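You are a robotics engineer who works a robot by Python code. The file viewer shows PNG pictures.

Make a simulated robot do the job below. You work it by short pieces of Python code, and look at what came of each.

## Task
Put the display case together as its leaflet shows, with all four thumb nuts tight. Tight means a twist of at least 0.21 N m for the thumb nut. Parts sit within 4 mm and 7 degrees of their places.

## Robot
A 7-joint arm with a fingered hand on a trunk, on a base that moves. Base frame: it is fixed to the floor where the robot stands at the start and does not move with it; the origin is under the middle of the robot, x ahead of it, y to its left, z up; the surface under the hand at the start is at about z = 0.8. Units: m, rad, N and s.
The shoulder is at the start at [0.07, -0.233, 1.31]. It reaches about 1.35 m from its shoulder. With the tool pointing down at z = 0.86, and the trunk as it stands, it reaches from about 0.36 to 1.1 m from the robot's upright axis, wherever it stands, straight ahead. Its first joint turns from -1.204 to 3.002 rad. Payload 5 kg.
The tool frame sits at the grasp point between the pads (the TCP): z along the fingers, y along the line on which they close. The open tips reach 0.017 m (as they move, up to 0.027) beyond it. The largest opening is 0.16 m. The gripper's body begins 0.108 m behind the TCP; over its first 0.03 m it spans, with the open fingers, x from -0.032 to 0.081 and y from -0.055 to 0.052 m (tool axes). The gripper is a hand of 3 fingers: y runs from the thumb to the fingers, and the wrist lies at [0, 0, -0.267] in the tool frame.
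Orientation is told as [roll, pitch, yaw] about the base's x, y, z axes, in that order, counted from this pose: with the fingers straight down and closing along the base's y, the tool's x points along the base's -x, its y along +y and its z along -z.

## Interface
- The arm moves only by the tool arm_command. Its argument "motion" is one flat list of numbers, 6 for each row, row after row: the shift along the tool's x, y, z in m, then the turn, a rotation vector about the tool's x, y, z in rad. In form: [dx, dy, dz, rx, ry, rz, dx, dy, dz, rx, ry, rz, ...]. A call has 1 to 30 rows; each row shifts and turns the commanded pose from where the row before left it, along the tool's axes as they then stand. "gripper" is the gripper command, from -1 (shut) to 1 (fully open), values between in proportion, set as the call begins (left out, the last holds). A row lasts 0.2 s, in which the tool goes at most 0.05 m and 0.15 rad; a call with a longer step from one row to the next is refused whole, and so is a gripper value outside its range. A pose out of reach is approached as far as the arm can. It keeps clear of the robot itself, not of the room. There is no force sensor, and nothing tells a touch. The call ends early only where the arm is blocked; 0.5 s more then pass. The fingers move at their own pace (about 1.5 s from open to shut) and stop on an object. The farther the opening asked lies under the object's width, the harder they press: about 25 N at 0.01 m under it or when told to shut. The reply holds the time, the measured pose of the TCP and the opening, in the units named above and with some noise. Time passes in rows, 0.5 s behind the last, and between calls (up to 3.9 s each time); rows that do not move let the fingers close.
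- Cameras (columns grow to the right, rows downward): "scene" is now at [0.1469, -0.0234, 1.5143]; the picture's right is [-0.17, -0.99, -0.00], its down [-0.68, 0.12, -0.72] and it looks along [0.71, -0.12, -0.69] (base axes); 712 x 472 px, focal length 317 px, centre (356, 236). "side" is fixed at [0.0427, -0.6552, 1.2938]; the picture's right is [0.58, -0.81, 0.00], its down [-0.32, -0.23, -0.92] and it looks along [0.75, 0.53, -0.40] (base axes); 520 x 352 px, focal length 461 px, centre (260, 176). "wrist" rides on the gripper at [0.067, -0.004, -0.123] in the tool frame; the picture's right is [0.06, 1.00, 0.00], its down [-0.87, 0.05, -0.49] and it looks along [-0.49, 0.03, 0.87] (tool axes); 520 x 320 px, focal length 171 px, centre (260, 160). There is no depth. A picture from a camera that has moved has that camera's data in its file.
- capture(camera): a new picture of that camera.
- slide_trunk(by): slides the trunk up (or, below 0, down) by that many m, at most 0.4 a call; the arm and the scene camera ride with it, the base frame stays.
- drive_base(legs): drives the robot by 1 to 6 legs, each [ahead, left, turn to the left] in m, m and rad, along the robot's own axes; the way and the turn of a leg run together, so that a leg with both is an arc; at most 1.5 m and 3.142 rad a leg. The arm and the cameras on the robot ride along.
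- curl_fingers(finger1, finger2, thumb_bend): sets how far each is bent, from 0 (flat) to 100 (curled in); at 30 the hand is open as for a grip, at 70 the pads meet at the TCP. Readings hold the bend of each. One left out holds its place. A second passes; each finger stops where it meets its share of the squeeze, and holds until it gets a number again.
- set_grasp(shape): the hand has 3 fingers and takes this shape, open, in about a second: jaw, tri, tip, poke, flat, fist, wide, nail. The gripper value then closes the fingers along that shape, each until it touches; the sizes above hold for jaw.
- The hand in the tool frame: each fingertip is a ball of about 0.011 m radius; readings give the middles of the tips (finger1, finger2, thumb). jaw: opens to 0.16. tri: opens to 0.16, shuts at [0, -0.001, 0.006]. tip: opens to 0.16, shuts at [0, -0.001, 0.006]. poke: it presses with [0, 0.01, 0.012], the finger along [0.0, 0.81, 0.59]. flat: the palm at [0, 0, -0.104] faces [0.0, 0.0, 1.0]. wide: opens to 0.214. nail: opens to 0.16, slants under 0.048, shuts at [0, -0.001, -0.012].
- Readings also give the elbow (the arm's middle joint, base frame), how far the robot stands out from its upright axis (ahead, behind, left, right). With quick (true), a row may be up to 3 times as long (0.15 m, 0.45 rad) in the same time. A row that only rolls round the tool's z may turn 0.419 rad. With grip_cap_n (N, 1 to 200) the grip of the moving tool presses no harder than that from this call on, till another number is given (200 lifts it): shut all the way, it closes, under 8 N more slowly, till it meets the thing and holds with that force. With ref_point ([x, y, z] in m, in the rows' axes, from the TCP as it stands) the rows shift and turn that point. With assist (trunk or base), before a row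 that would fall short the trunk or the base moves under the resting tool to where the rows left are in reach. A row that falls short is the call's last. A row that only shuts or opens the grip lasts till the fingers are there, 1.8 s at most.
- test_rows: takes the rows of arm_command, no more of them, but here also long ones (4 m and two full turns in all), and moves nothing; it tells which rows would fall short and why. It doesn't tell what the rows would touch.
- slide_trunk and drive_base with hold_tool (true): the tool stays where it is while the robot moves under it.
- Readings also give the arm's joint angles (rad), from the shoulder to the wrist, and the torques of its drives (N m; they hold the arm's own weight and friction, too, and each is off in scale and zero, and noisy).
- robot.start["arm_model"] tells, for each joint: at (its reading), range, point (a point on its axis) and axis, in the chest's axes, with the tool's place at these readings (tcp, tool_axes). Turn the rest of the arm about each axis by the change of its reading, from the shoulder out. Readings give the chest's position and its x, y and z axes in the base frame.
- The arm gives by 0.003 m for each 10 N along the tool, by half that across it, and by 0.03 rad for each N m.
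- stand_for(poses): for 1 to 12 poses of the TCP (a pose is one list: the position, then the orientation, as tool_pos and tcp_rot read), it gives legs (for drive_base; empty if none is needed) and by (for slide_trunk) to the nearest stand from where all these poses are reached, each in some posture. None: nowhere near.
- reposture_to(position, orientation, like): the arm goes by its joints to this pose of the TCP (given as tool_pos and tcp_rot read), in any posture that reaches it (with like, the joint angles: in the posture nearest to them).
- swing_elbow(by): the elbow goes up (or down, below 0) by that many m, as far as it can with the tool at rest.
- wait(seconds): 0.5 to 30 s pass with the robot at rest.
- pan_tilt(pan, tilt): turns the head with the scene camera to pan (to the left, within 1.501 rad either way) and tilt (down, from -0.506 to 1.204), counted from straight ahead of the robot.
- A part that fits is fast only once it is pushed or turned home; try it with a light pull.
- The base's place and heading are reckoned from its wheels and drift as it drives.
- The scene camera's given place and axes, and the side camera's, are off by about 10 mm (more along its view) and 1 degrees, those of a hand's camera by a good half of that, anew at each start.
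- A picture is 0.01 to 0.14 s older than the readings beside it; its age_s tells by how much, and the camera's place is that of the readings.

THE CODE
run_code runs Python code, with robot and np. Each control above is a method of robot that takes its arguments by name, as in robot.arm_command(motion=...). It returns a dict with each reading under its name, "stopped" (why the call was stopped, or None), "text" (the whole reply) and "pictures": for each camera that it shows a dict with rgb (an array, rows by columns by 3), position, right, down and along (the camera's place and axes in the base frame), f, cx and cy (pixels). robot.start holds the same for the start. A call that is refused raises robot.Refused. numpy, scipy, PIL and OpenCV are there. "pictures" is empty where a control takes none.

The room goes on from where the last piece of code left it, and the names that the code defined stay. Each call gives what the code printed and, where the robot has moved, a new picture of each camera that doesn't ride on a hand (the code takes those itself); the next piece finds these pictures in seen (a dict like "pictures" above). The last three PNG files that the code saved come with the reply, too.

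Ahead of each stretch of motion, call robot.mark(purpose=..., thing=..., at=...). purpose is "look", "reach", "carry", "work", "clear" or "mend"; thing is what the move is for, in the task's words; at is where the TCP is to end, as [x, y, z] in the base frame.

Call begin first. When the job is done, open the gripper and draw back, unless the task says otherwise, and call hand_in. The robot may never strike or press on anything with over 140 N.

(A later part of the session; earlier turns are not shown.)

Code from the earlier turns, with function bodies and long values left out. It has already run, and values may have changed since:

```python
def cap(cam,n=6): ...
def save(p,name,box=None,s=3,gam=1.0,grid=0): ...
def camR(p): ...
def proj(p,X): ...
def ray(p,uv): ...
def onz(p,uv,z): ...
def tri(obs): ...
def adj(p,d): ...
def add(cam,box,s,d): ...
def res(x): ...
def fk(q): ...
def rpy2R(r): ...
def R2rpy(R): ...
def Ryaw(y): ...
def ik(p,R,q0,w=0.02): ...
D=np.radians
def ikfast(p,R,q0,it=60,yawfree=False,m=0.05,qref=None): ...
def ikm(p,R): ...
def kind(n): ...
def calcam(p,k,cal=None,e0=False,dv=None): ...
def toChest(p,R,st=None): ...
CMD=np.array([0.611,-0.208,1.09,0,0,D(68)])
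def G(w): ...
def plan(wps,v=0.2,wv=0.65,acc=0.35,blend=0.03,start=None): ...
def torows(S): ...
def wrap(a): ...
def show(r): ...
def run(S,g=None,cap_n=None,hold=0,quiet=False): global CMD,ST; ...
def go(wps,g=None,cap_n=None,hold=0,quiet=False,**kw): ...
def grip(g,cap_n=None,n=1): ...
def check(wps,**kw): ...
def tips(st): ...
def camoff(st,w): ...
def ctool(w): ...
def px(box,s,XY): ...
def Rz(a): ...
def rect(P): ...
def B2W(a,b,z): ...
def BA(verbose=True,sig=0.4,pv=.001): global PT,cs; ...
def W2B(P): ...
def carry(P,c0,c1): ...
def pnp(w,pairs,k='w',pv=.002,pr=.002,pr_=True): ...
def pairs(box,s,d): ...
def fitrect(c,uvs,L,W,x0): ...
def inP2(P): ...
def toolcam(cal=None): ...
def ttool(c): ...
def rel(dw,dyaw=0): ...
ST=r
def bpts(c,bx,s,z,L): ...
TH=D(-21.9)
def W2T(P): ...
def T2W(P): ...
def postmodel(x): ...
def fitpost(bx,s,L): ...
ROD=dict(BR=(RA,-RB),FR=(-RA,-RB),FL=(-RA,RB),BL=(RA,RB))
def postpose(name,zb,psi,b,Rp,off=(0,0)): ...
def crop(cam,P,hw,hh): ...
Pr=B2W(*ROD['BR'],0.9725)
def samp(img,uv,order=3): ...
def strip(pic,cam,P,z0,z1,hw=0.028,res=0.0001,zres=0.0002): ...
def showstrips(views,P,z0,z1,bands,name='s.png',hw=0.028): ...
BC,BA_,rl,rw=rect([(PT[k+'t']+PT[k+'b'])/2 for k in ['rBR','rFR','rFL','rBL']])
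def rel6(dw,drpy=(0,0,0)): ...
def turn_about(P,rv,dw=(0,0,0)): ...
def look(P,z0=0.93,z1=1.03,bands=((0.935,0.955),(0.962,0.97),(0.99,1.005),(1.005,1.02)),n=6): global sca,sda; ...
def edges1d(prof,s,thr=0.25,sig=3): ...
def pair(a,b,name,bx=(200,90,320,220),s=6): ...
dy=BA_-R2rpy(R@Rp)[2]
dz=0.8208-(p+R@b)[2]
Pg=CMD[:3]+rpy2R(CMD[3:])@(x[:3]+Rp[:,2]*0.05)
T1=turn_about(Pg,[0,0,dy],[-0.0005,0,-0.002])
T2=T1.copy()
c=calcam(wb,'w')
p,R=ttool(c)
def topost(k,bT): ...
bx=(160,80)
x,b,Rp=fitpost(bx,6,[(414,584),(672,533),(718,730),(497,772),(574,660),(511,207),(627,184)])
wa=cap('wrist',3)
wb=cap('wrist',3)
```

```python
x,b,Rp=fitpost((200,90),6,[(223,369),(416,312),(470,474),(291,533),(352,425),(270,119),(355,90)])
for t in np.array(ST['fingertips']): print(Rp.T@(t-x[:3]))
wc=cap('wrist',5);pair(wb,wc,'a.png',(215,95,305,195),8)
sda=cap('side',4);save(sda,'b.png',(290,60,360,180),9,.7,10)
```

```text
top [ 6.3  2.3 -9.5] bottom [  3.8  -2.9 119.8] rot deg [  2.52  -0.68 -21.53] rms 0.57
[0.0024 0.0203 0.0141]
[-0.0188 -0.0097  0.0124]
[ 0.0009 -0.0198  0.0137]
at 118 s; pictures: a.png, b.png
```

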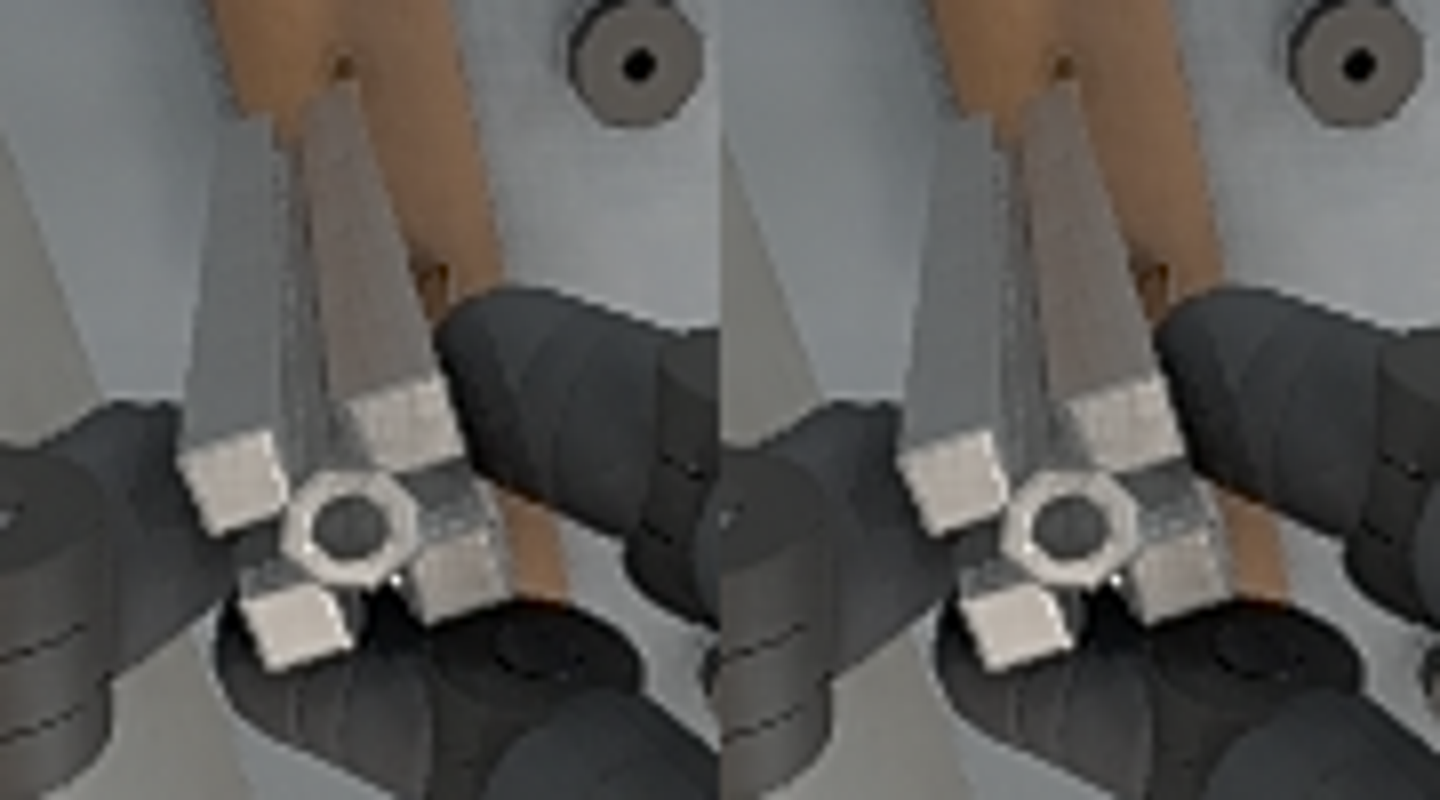

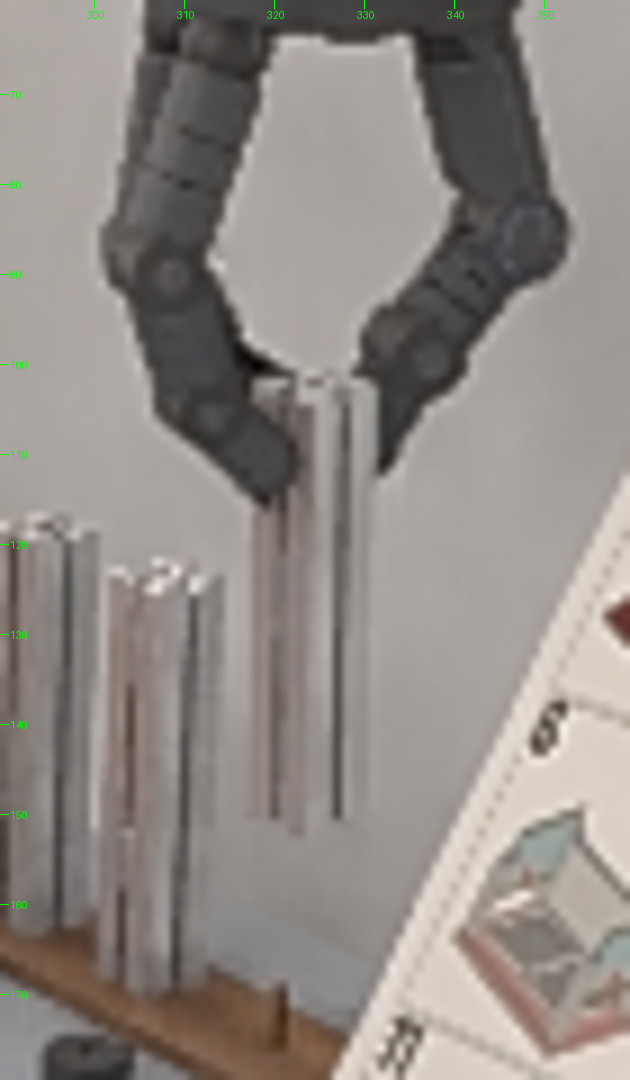

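```python
def tohover(name,psi,b,Rp,off=(0,0),zb=0.980,v=0.18):
    global Pr
    T=postpose(name,zb,psi,b,Rp,off);print(T[:3],np.degrees(T[3:]))
    Tu=T.copy();Tu[2]+=0.028;Tm=T.copy();Tm[2]+=0.008
    wps=[np.r_[CMD[:2],Tu[2],CMD[3:]],Tu,Tm,T]
    check(wps)
    go(wps,v=[v,v,0.05,0.02],blend=[0.04,0.015,0.002,0],hold=1,acc=0.25)
    Pr=B2W(*ROD[name],0.9725)
tohover('FR',BA_+np.pi/2,b,Rp)
wa=cap('wrist',4);save(wa,'a.png',(160,50,360,230),6,.7,20);print(ST['fingertips'])
ns=look(Pr)
```

```text
[ 0.5809 -0.0849  1.0997] [ 2.339   1.1279 43.1488]
18 rows; every row is in reach
t 122.8 pos [ 0.5812 -0.0862  1.0999] rpy [ 2.3  1.2 43.3] err mm [ 0.3 -1.3  0.2] mrad [0. 1. 2.] w 0.0107 stop None
   q [ 2.39  1.   -2.25  2.26 -1.37  0.38 -0.  ] tq [37.22, -18.74, 11.71, -5.17, -0.24, -0.07, -0.13] chest z 1.3121
[[0.0149, 0.0195, 0.0062], [-0.015, -0.0003, 0.0023], [0.0003, -0.0183, 0.0042]]
n [-0.8853 -0.465   0.    ]
  band 0.935 0.955 -2.2(-5) 2.7(+5)
  band 0.962 0.97 -3.4(-3) -1.1(+1) 5.4(+2) 8.4(-1)
  band 0.99 1.005 -15.4(-4) -10.0(-3) -7.3(+3) 6.8(-5) 10.1(+5)
  band 1.005 1.02 -15.6(-5) -10.0(-3) -7.2(+3) -1.9(+2) 6.9(-5) 9.9(+5) 18.1(-3)
n [ 0.7183 -0.6957  0.    ]
  band 0.935 0.955 -14.7(+1) -12.3(-1) -2.3(-2) 0.3(+3) 2.5(-1) 20.8(+3) 23.3(-2)
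  band 0.962 0.97 -3.3(+18) -1.0(-18) 1.1(+5)
  band 0.99 1.005 -20.2(-3) -17.3(+6) -1.3(-3) 0.7(+8) 2.8(-12) 4.9(+8) 11.6(+5) 13.9(-9)
  band 1.005 1.02 1.0(+4) 3.5(-9) 5.8(+7) 12.4(+5) 14.6(-6)
at 123 s; pictures: scene, side, a.png, s.png
```

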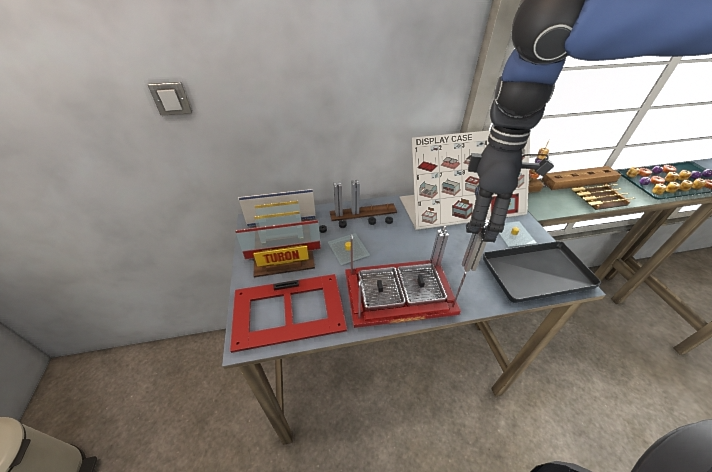

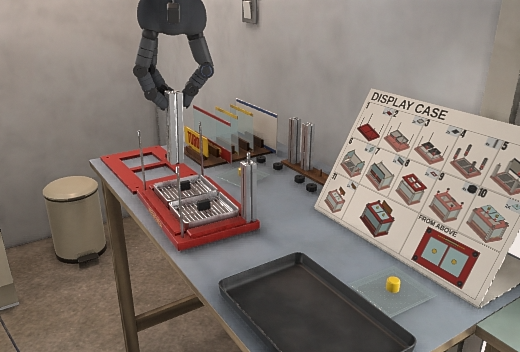

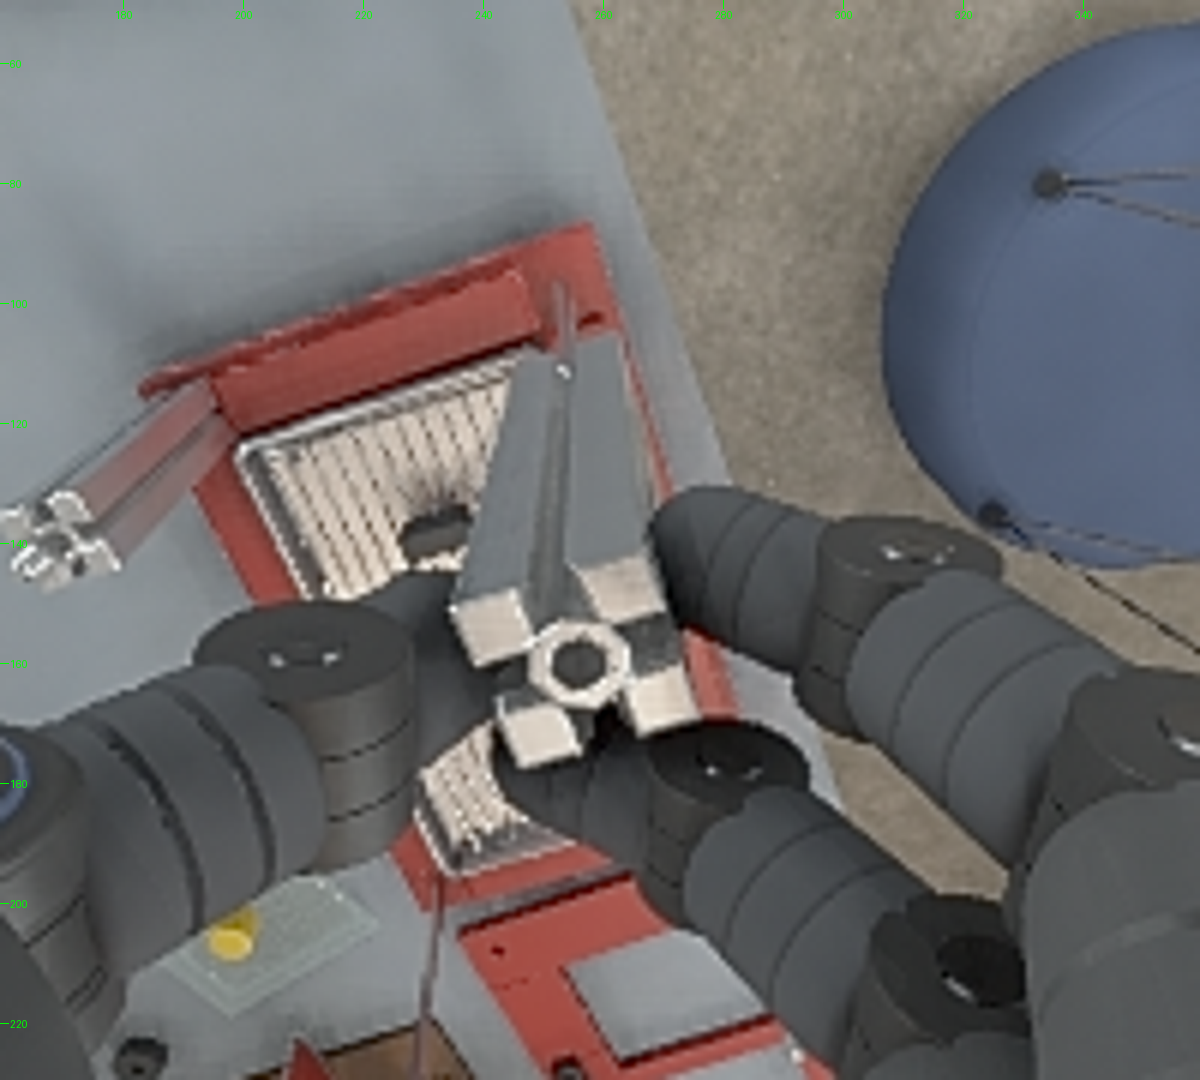

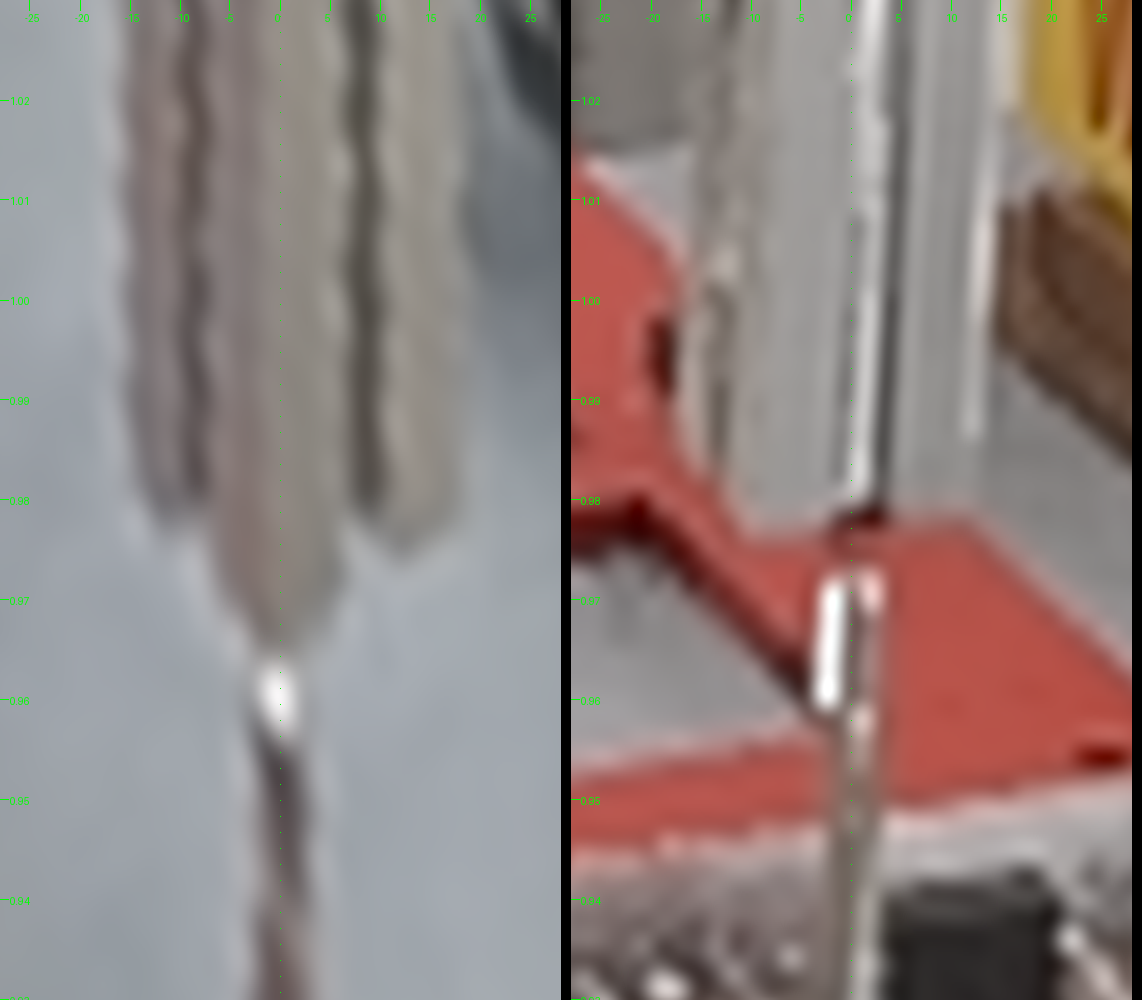

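```python
x,b,Rp=fitpost((160,50),6,[(447,607),(644,553),(702,716),(519,772),(579,663),(514,352),(617,333)])
c=calcam(wa,'w');p,R=ttool(c);print('bottom',W2B(p+R@b),'top',W2B(p+R@x[:3]),np.degrees(R2rpy(R@Rp)))
ax=-(R@Rp)[:,2];print('axis up',ax,'along n',[np.degrees(ax@n) for n in ns])
def solve2(ns,o): return np.r_[np.linalg.solve(np.array(ns)[:,:2],np.array(o,float)),0]
print('ext offset',solve2(ns,[1.1,-2.4]),'wrist offset',(p+R@b-Pr)*1e3)
```

```text
top [  7.3   0.8 -11.3] bottom [  4.8  -0.1 118.1] rot deg [  0.57  -1.01 -21.18] rms 0.56
bottom [-0.0778 -0.1242  0.9822] top [-0.0735 -0.1255  1.1117] [ 1.8915 -0.5558 64.412 ]
axis up [ 0.0256 -0.023   0.9994] along n [np.float64(-0.68490885145498), np.float64(1.9697222572934299)]
ext offset [-1.9804  1.4049  0.    ] wrist offset [-2.9398  1.5116  9.7452]
at 123 s; pictures: none, as the robot has not moved
```

```python
def upright(ns,t):
    a=np.r_[solve2(ns,np.radians(t))[:2],1];return np.cross(a,[0,0,1])
Pb=CMD[:3]+rpy2R(CMD[3:])@b
go([turn_about(Pb,upright(ns,[-.5,2.3]),[0.0021,-0.0014,-0.003])],v=0.02,hold=1)
ns=look(Pr)
```

```text
t 123.8 pos [ 0.5793 -0.0823  1.0966] rpy [ 0.1  1.  43.1] err mm [-0.6  0.3 -0.2] mrad [ 1. -4. -0.] w 0.0106 stop None
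   q [ 2.39  1.   -2.24  2.29 -1.36  0.34  0.02] tq [36.08, -19.88, 11.61, -6.2, -0.04, -0.25, 0.04] chest z 1.3121
n [-0.885  -0.4655  0.    ]
  band 0.935 0.955 -2.1(-5) 2.9(+5)
  band 0.962 0.97 -5.3(-4) -0.5(+2) 6.8(+2)
  band 0.99 1.005 -15.2(-4) -9.9(-4) -7.1(+4) -1.7(+1) 7.1(-6) 10.2(+5)
  band 1.005 1.02 -15.4(-5) -9.9(-3) -7.1(+3) -1.8(+2) 7.0(-5) 10.0(+5) 18.2(-3) 26.6(-1)
n [ 0.7183 -0.6957  0.    ]
  band 0.935 0.955 -14.7(+1) -12.2(-1) -2.3(-2) 0.3(+3) 2.5(-1) 20.8(+3) 23.3(-2)
  band 0.962 0.97 -3.3(+18) -1.0(-18)
  band 0.99 1.005 -20.2(-3) -17.3(+6) 0.5(+7) 2.7(-12) 4.8(+7) 11.5(+5) 13.8(-10)
  band 1.005 1.02 -12.0(+4) -0.0(+10) 2.3(-14) 4.7(+6) 14.6(-6)
at 124 s; pictures: scene, side, s.png
```

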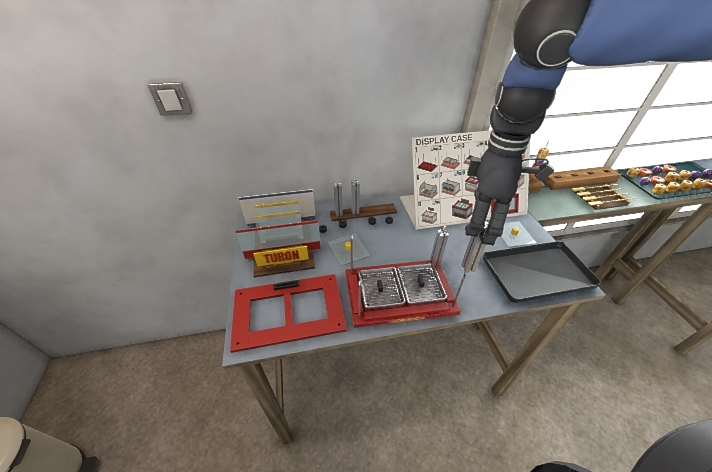

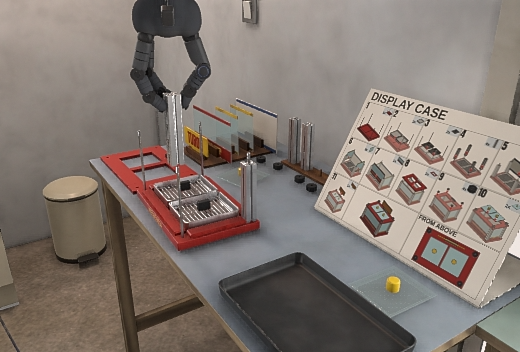

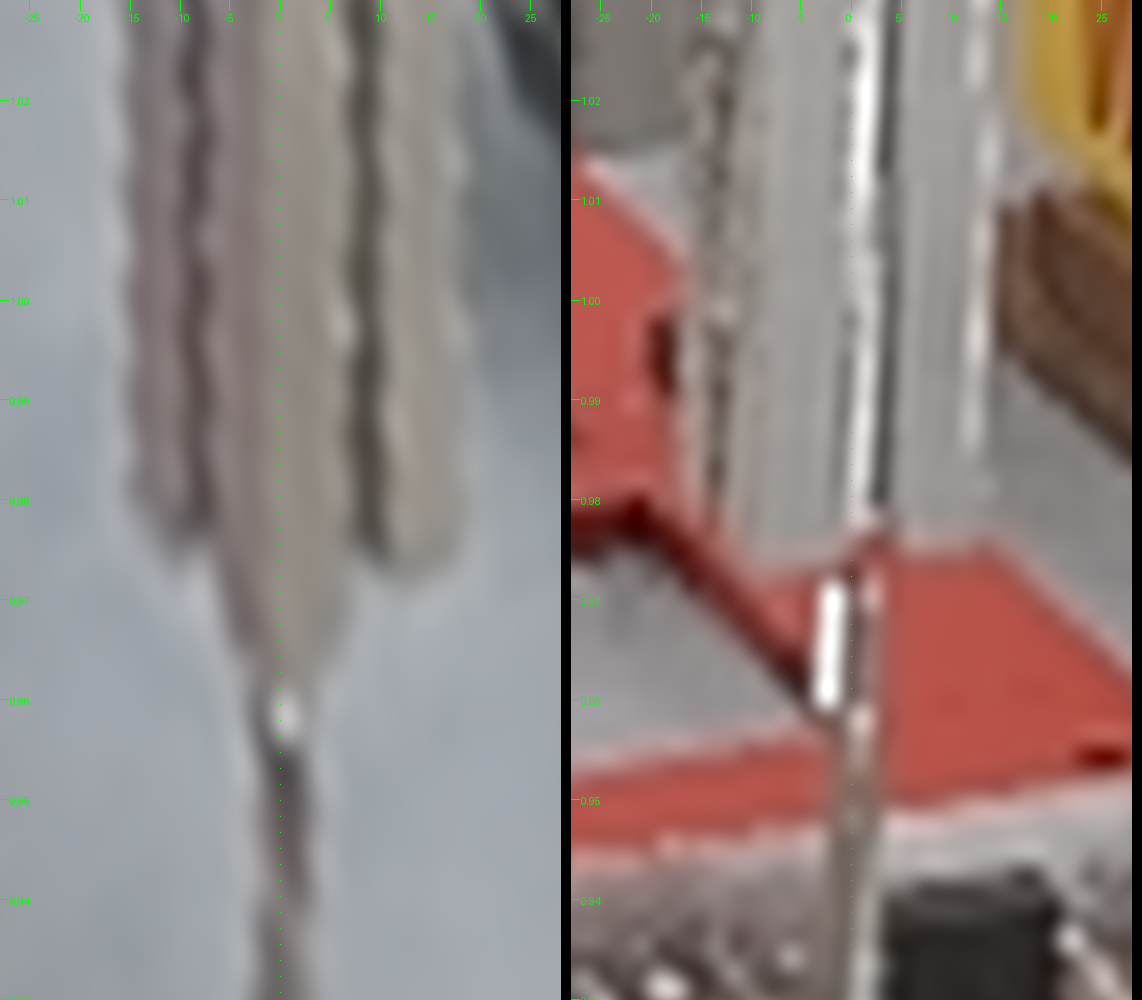

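```python
print(solve2(ns,[1.1,-1.7]))
go([rel6([0.0015,-0.0006,-0.003])],v=0.012,hold=1)
ns=look(Pr)
```

```text
[-1.6384  0.7519  0.    ]
t 124.5 pos [ 0.5812 -0.0828  1.0927] rpy [ 0.2  1.  43.1] err mm [-0.2  0.4 -1.1] mrad [ 3. -4.  1.] w 0.0106 stop None
   q [ 2.38  1.   -2.24  2.29 -1.36  0.33  0.02] tq [36.88, -19.01, 11.65, -5.15, -0.22, -0.18, -0.05] chest z 1.3121
n [-0.8854 -0.4648  0.    ]
  band 0.935 0.955 -2.4(-5) 2.3(+4)
  band 0.962 0.97 -10.9(+2) -7.8(-4) -2.7(+2) 4.8(+3)
  band 0.99 1.005 -16.8(-5) -11.6(-3) -8.8(+4) -3.2(+2) 5.3(-6) 8.5(+6)
  band 1.005 1.02 -17.1(-5) -11.8(-3) -9.0(+3) -3.5(+2) 5.2(-5) 8.3(+5) 16.7(-2) 26.5(-2)
n [ 0.7183 -0.6957  0.    ]
  band 0.935 0.955 -14.7(+1) -12.2(-1) -2.3(-2) 0.3(+3) 2.5(-1) 20.8(+3) 23.3(-2)
  band 0.962 0.97 -3.3(+13) -1.0(-15) 1.6(+4)
  band 0.99 1.005 -20.4(-3) -15.7(+5) -13.4(-4) -11.3(+3) 1.4(+3) 3.9(-7) 6.4(+6) 13.2(+3) 15.6(-9)
  band 1.005 1.02 -10.4(+5) 1.8(+11) 3.9(-16) 6.1(+8)
at 125 s; pictures: scene, side, s.png
```

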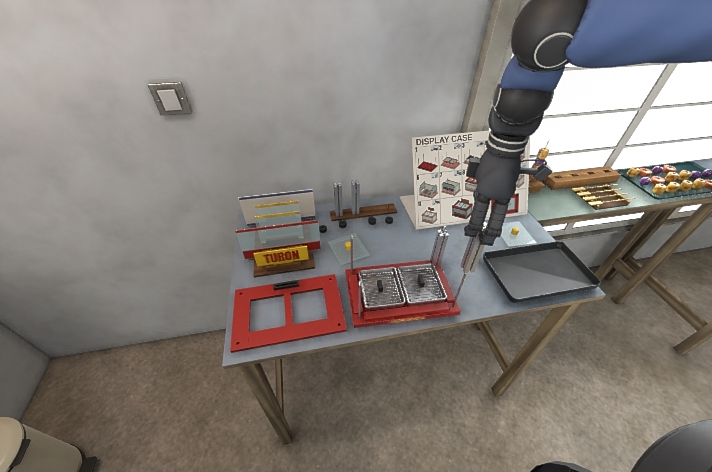

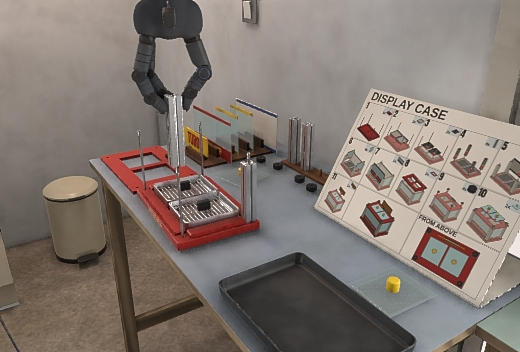

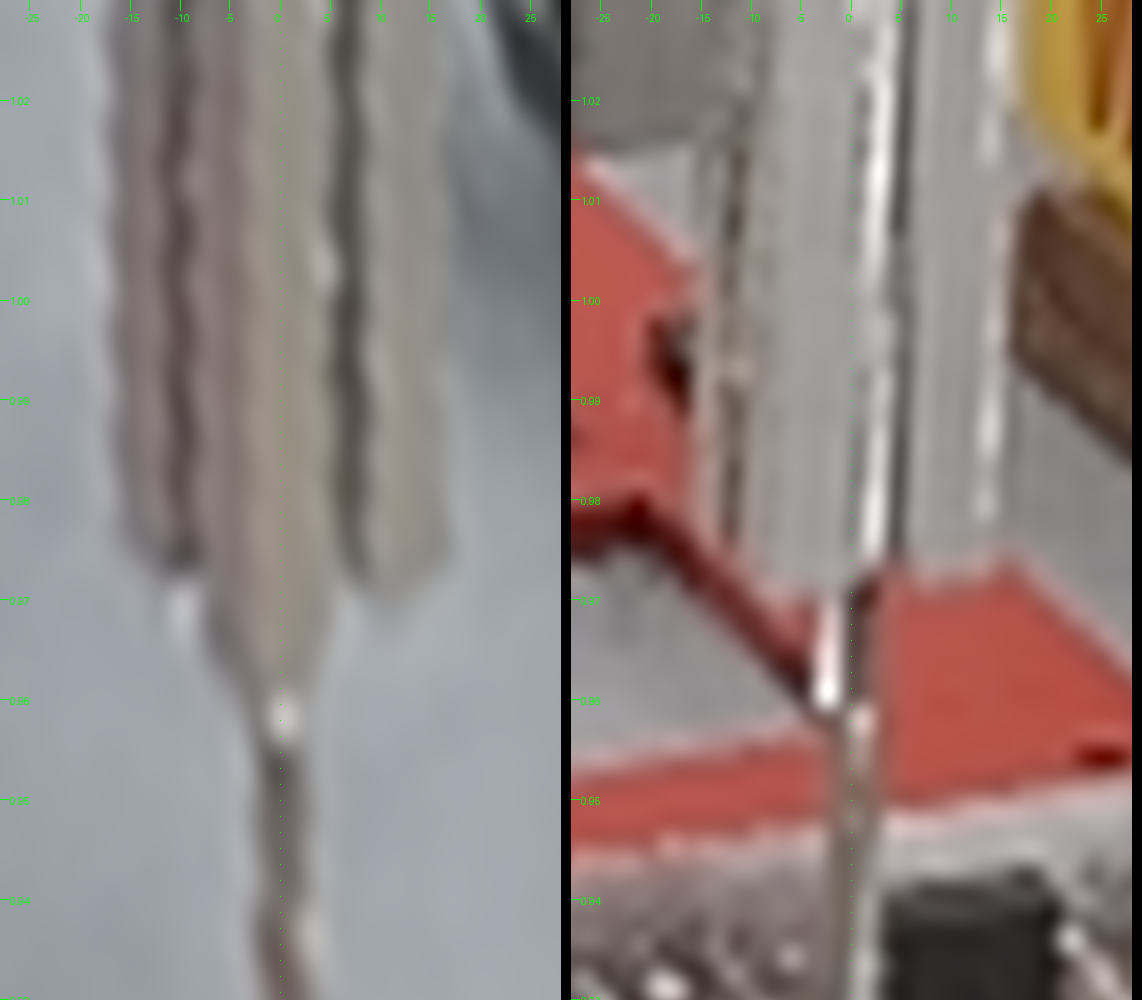

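```python
wa=cap('wrist',3)
go([rel6([0,0,-0.022])],v=0.018)
wb=cap('wrist',3);pair(wa,wb,'a.png');print(ST['fingertips'])
ns=look(Pr,0.92,1.02)
```

```text
t 126.4 pos [ 0.5824 -0.0831  1.0714] rpy [ 0.2  1.  43.1] err mm [ 1.   0.1 -0.4] mrad [ 3. -4.  1.] w 0.0104 stop None
   q [ 2.36  1.   -2.26  2.29 -1.33  0.3   0.03] tq [36.55, -18.51, 11.59, -5.19, 0.01, -0.25, -0.15] chest z 1.3118
[[0.0149, 0.0195, 0.0062], [-0.0157, -0.0003, 0.0028], [0.0003, -0.0183, 0.0042]]
n [-0.8854 -0.4648  0.    ]
  band 0.935 0.955 -13.8(-1) -10.9(+1) -7.4(-2) -3.8(+1) 2.5(+1) 7.9(-1) 10.3(+1) 16.1(+1)
  band 0.962 0.97 -17.0(-5) -11.4(-3) -8.6(+3) -3.4(+2) 5.2(-5) 8.4(+5) 16.1(+2)
  band 0.99 1.005 -17.4(-5) -12.2(-3) -9.4(+4) -3.8(+2) 4.9(-5) 7.9(+5)
  band 1.005 1.02 -17.7(-5) -12.5(-3) -9.8(+3) -4.1(+2) 4.5(-5) 7.8(+5) 16.4(-2) 25.8(-2)
n [ 0.7183 -0.6957  0.    ]
  band 0.935 0.955 -10.3(+1) -2.0(-3) 0.8(+5) 3.2(-3) 20.8(+3) 23.3(-2)
  band 0.962 0.97 -12.3(-7) -10.1(+7) 2.3(+14) 4.4(-18) 6.6(+8) 15.6(-7)
  band 0.99 1.005 -15.2(+4) -11.8(-4) -9.6(+4) 2.4(+8) 4.6(-15) 6.8(+9) 16.0(-8)
  band 1.005 1.02 -6.8(+4) 5.1(-9) 7.4(+7) 9.6(-2) 14.2(+5) 16.5(-9)
at 126 s; pictures: scene, side, a.png, s.png
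```

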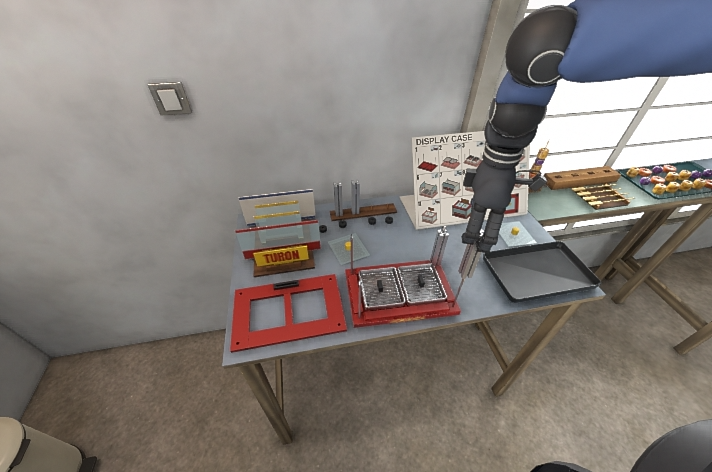

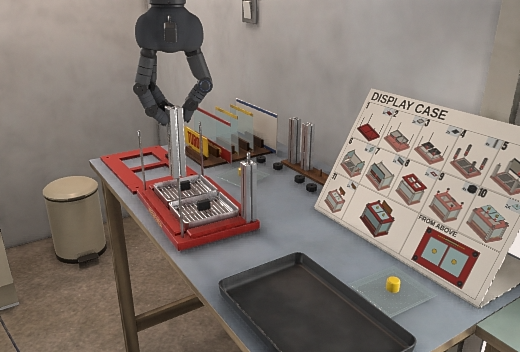

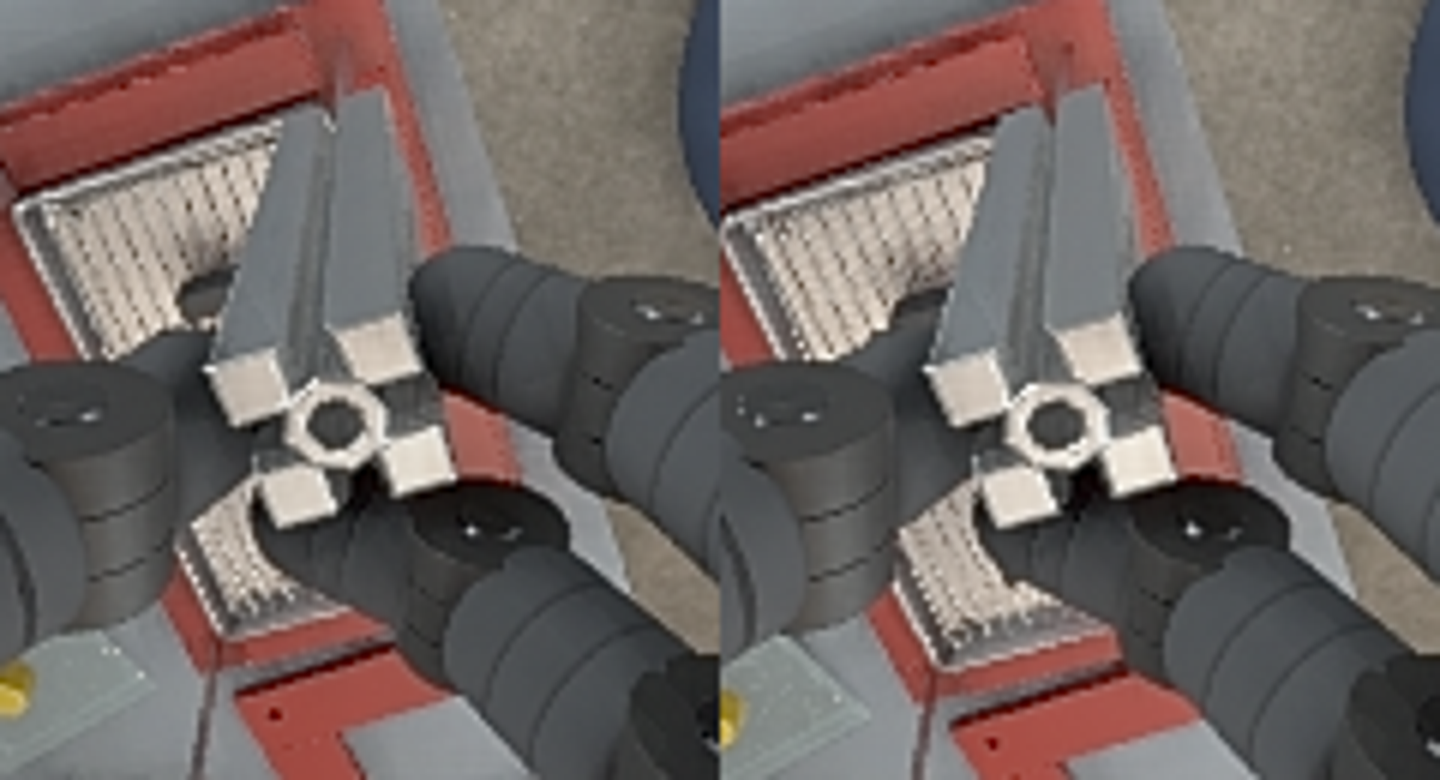

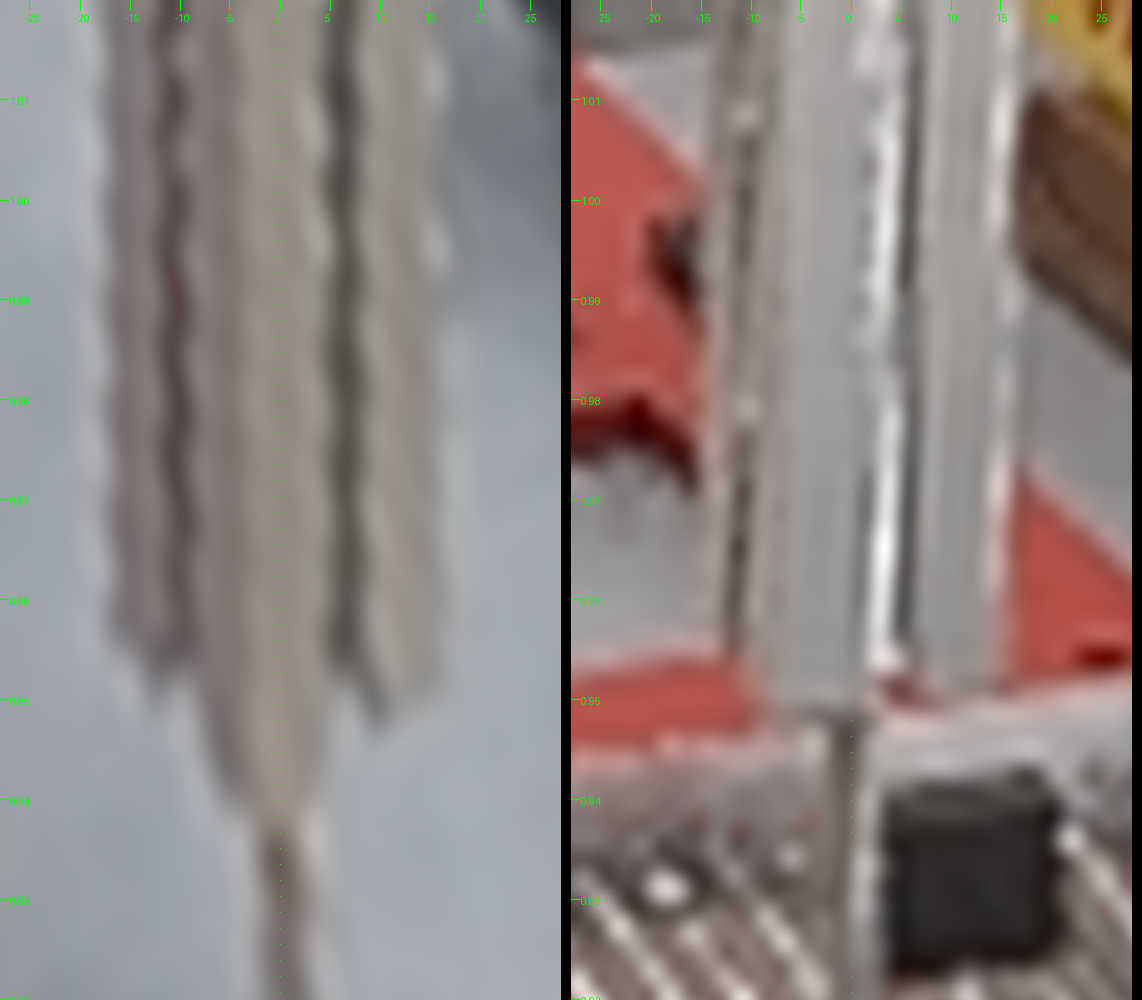

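```python
z0=CMD[2]
go([rel6([-0.0017,0.0001,-0.015]),rel6([-0.0017,0.0001,-0.12]),rel6([-0.0017,0.0001,-0.134])],v=[0.03,0.07,0.02],blend=0.005)
wa=cap('wrist',3);save(wa,'a.png',(160,50,360,230),6,.7,20)
ns=look(Pr,0.80,0.90,[(0.85,0.87),(0.87,0.89)])
```

```text
t 129.4 pos [ 0.5815 -0.0833  0.9376] rpy [ 0.2  1.  43.1] err mm [ 1.8 -0.2 -0.2] mrad [ 3. -4.  1.] w 0.0105 stop None
   q [ 2.09  1.01 -2.28  2.28 -1.23  0.05  0.02] tq [37.38, -12.88, 10.87, -1.96, 0.21, -0.18, -0.04] chest z 1.3101
n [-0.8856 -0.4645  0.    ]
  band 0.85 0.87 -26.4(-4) -24.1(+2) -21.6(-3) -10.5(-2) -7.7(+2) -2.1(+2) 6.0(-4) 9.4(+5)
  band 0.87 0.89 -10.9(-3) -8.0(+3) -2.5(+2) 6.0(-4) 9.3(+5)
n [ 0.7183 -0.6957  0.    ]
  band 0.85 0.87 -15.4(+4) -12.6(-5) -10.2(+4) -7.9(-2) 1.3(-1) 4.1(-2) 6.7(+3) 14.1(+2)
  band 0.87 0.89 -15.3(+4) -12.8(-4) -10.5(+3) 2.0(+2) 4.3(-7) 6.6(+6) 13.9(+2) 16.8(-2) 19.6(+3) 22.1(-2)
at 129 s; pictures: scene, side, a.png, s.png
```

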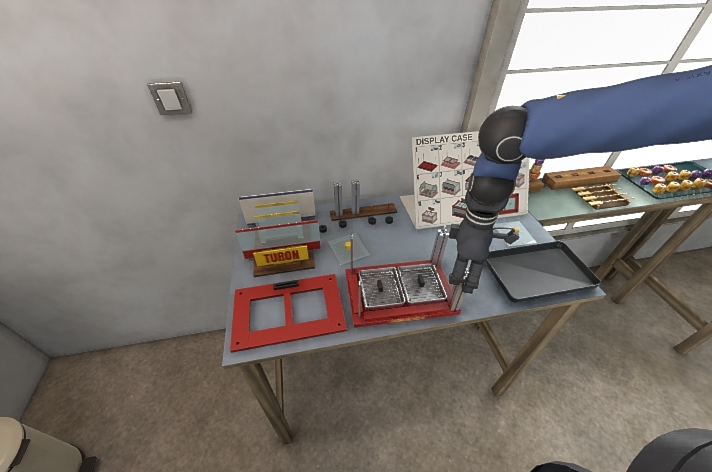

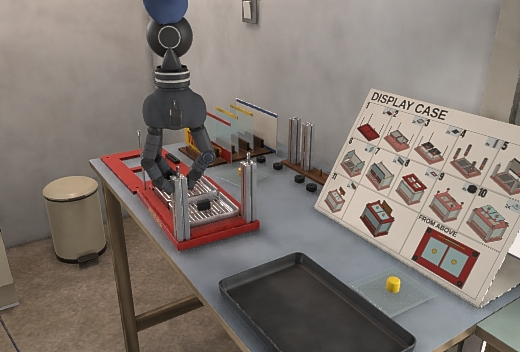

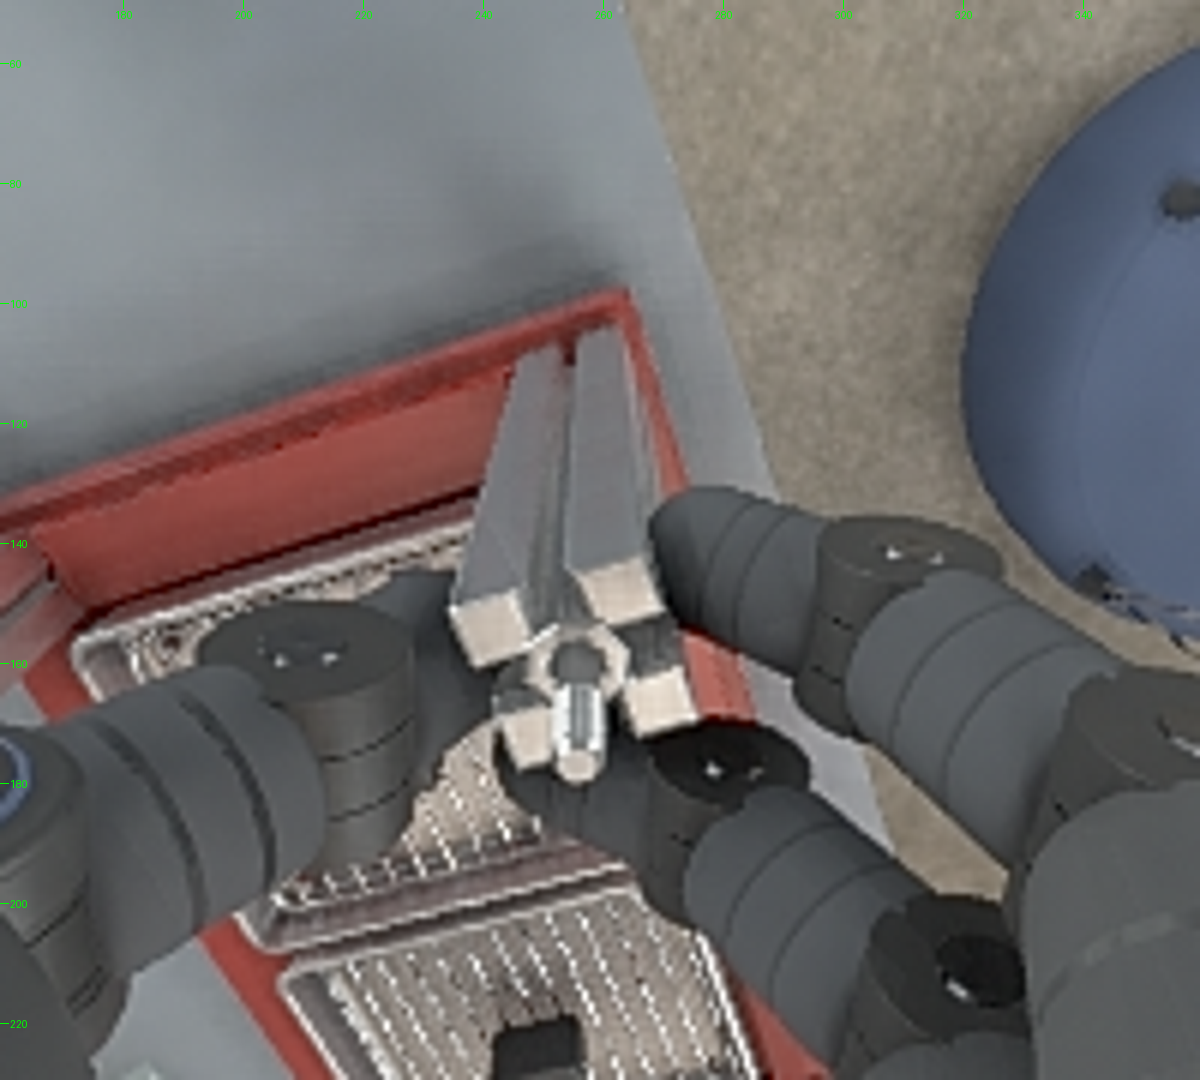

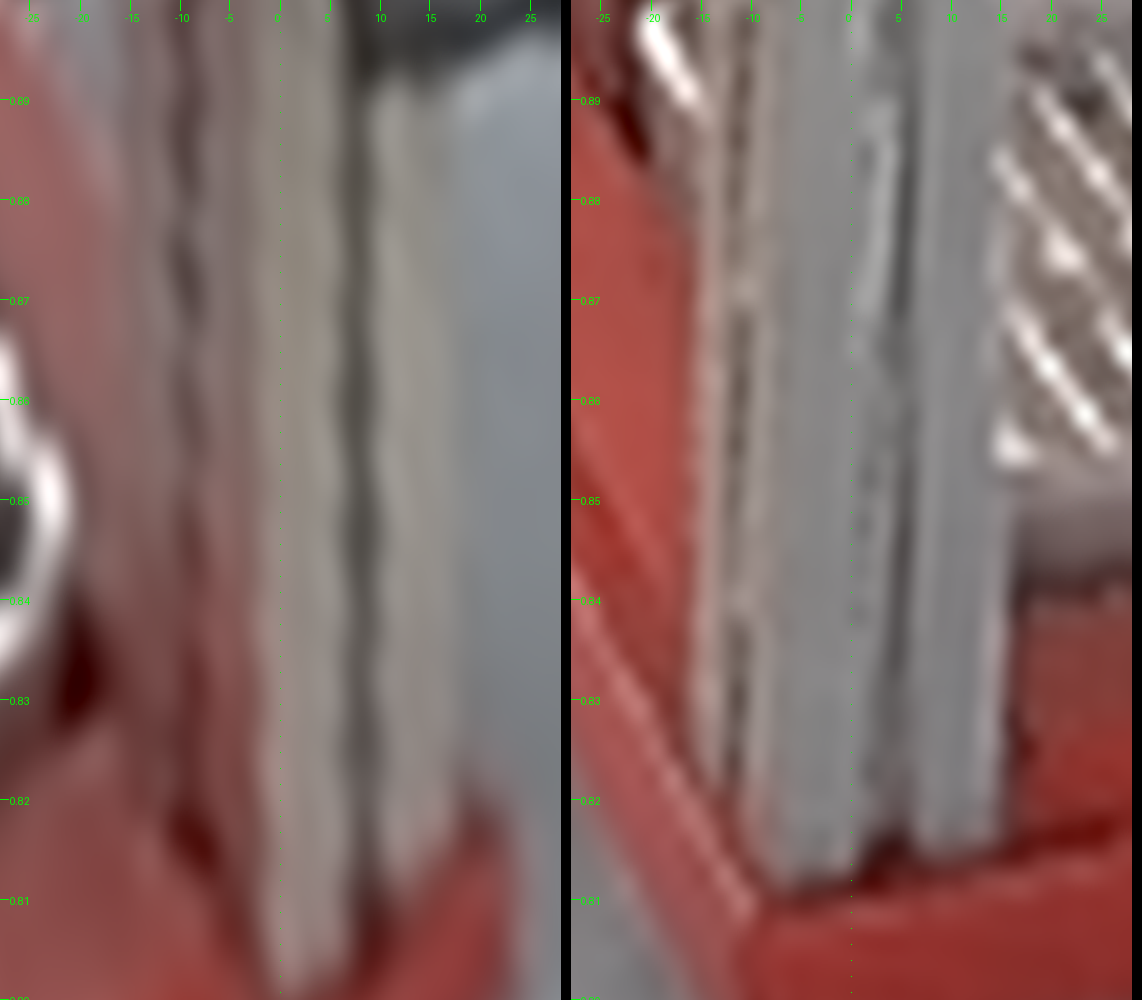

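```python
robot.mark(purpose='clear',thing='second post',at=list(CMD[:3]))
grip(G(0.05),cap_n=200)
wb=cap('wrist',3);save(wb,'b.png',(160,50,360,230),6,.7,20)
topost('third post',0.3048)
wa=cap('wrist',3);save(wa,'a.png',(160,80,360,260),6,.7,20)
```

```text
t 130.8 pos [ 0.5816 -0.0834  0.9371] rpy [ 0.2  1.  43.1] err mm [ 1.9 -0.3 -0.7] mrad [ 3. -4.  1.] w 0.0506 stop None
   q [ 2.09  1.01 -2.28  2.27 -1.23  0.05  0.02] tq [39.5, -12.76, 10.79, -2.01, -0.1, -0.19, -0.08] chest z 1.3101
20 rows; every row is in reach
t 135.6 pos [ 1.058  -0.0896  0.8955] rpy [ 0.1  0.3 50.5] err mm [-0.1  1.6 -1.5] mrad [ 1.  5. -1.] w 0.0509 stop None
   q [ 1.75  0.25 -2.2   1.   -1.16  0.45 -0.5 ] tq [73.05, -1.21, 9.16, -7.5, 0.09, -0.2, -0.03] chest z 1.3108
at 136 s; pictures: scene, side, b.png, a.png
```

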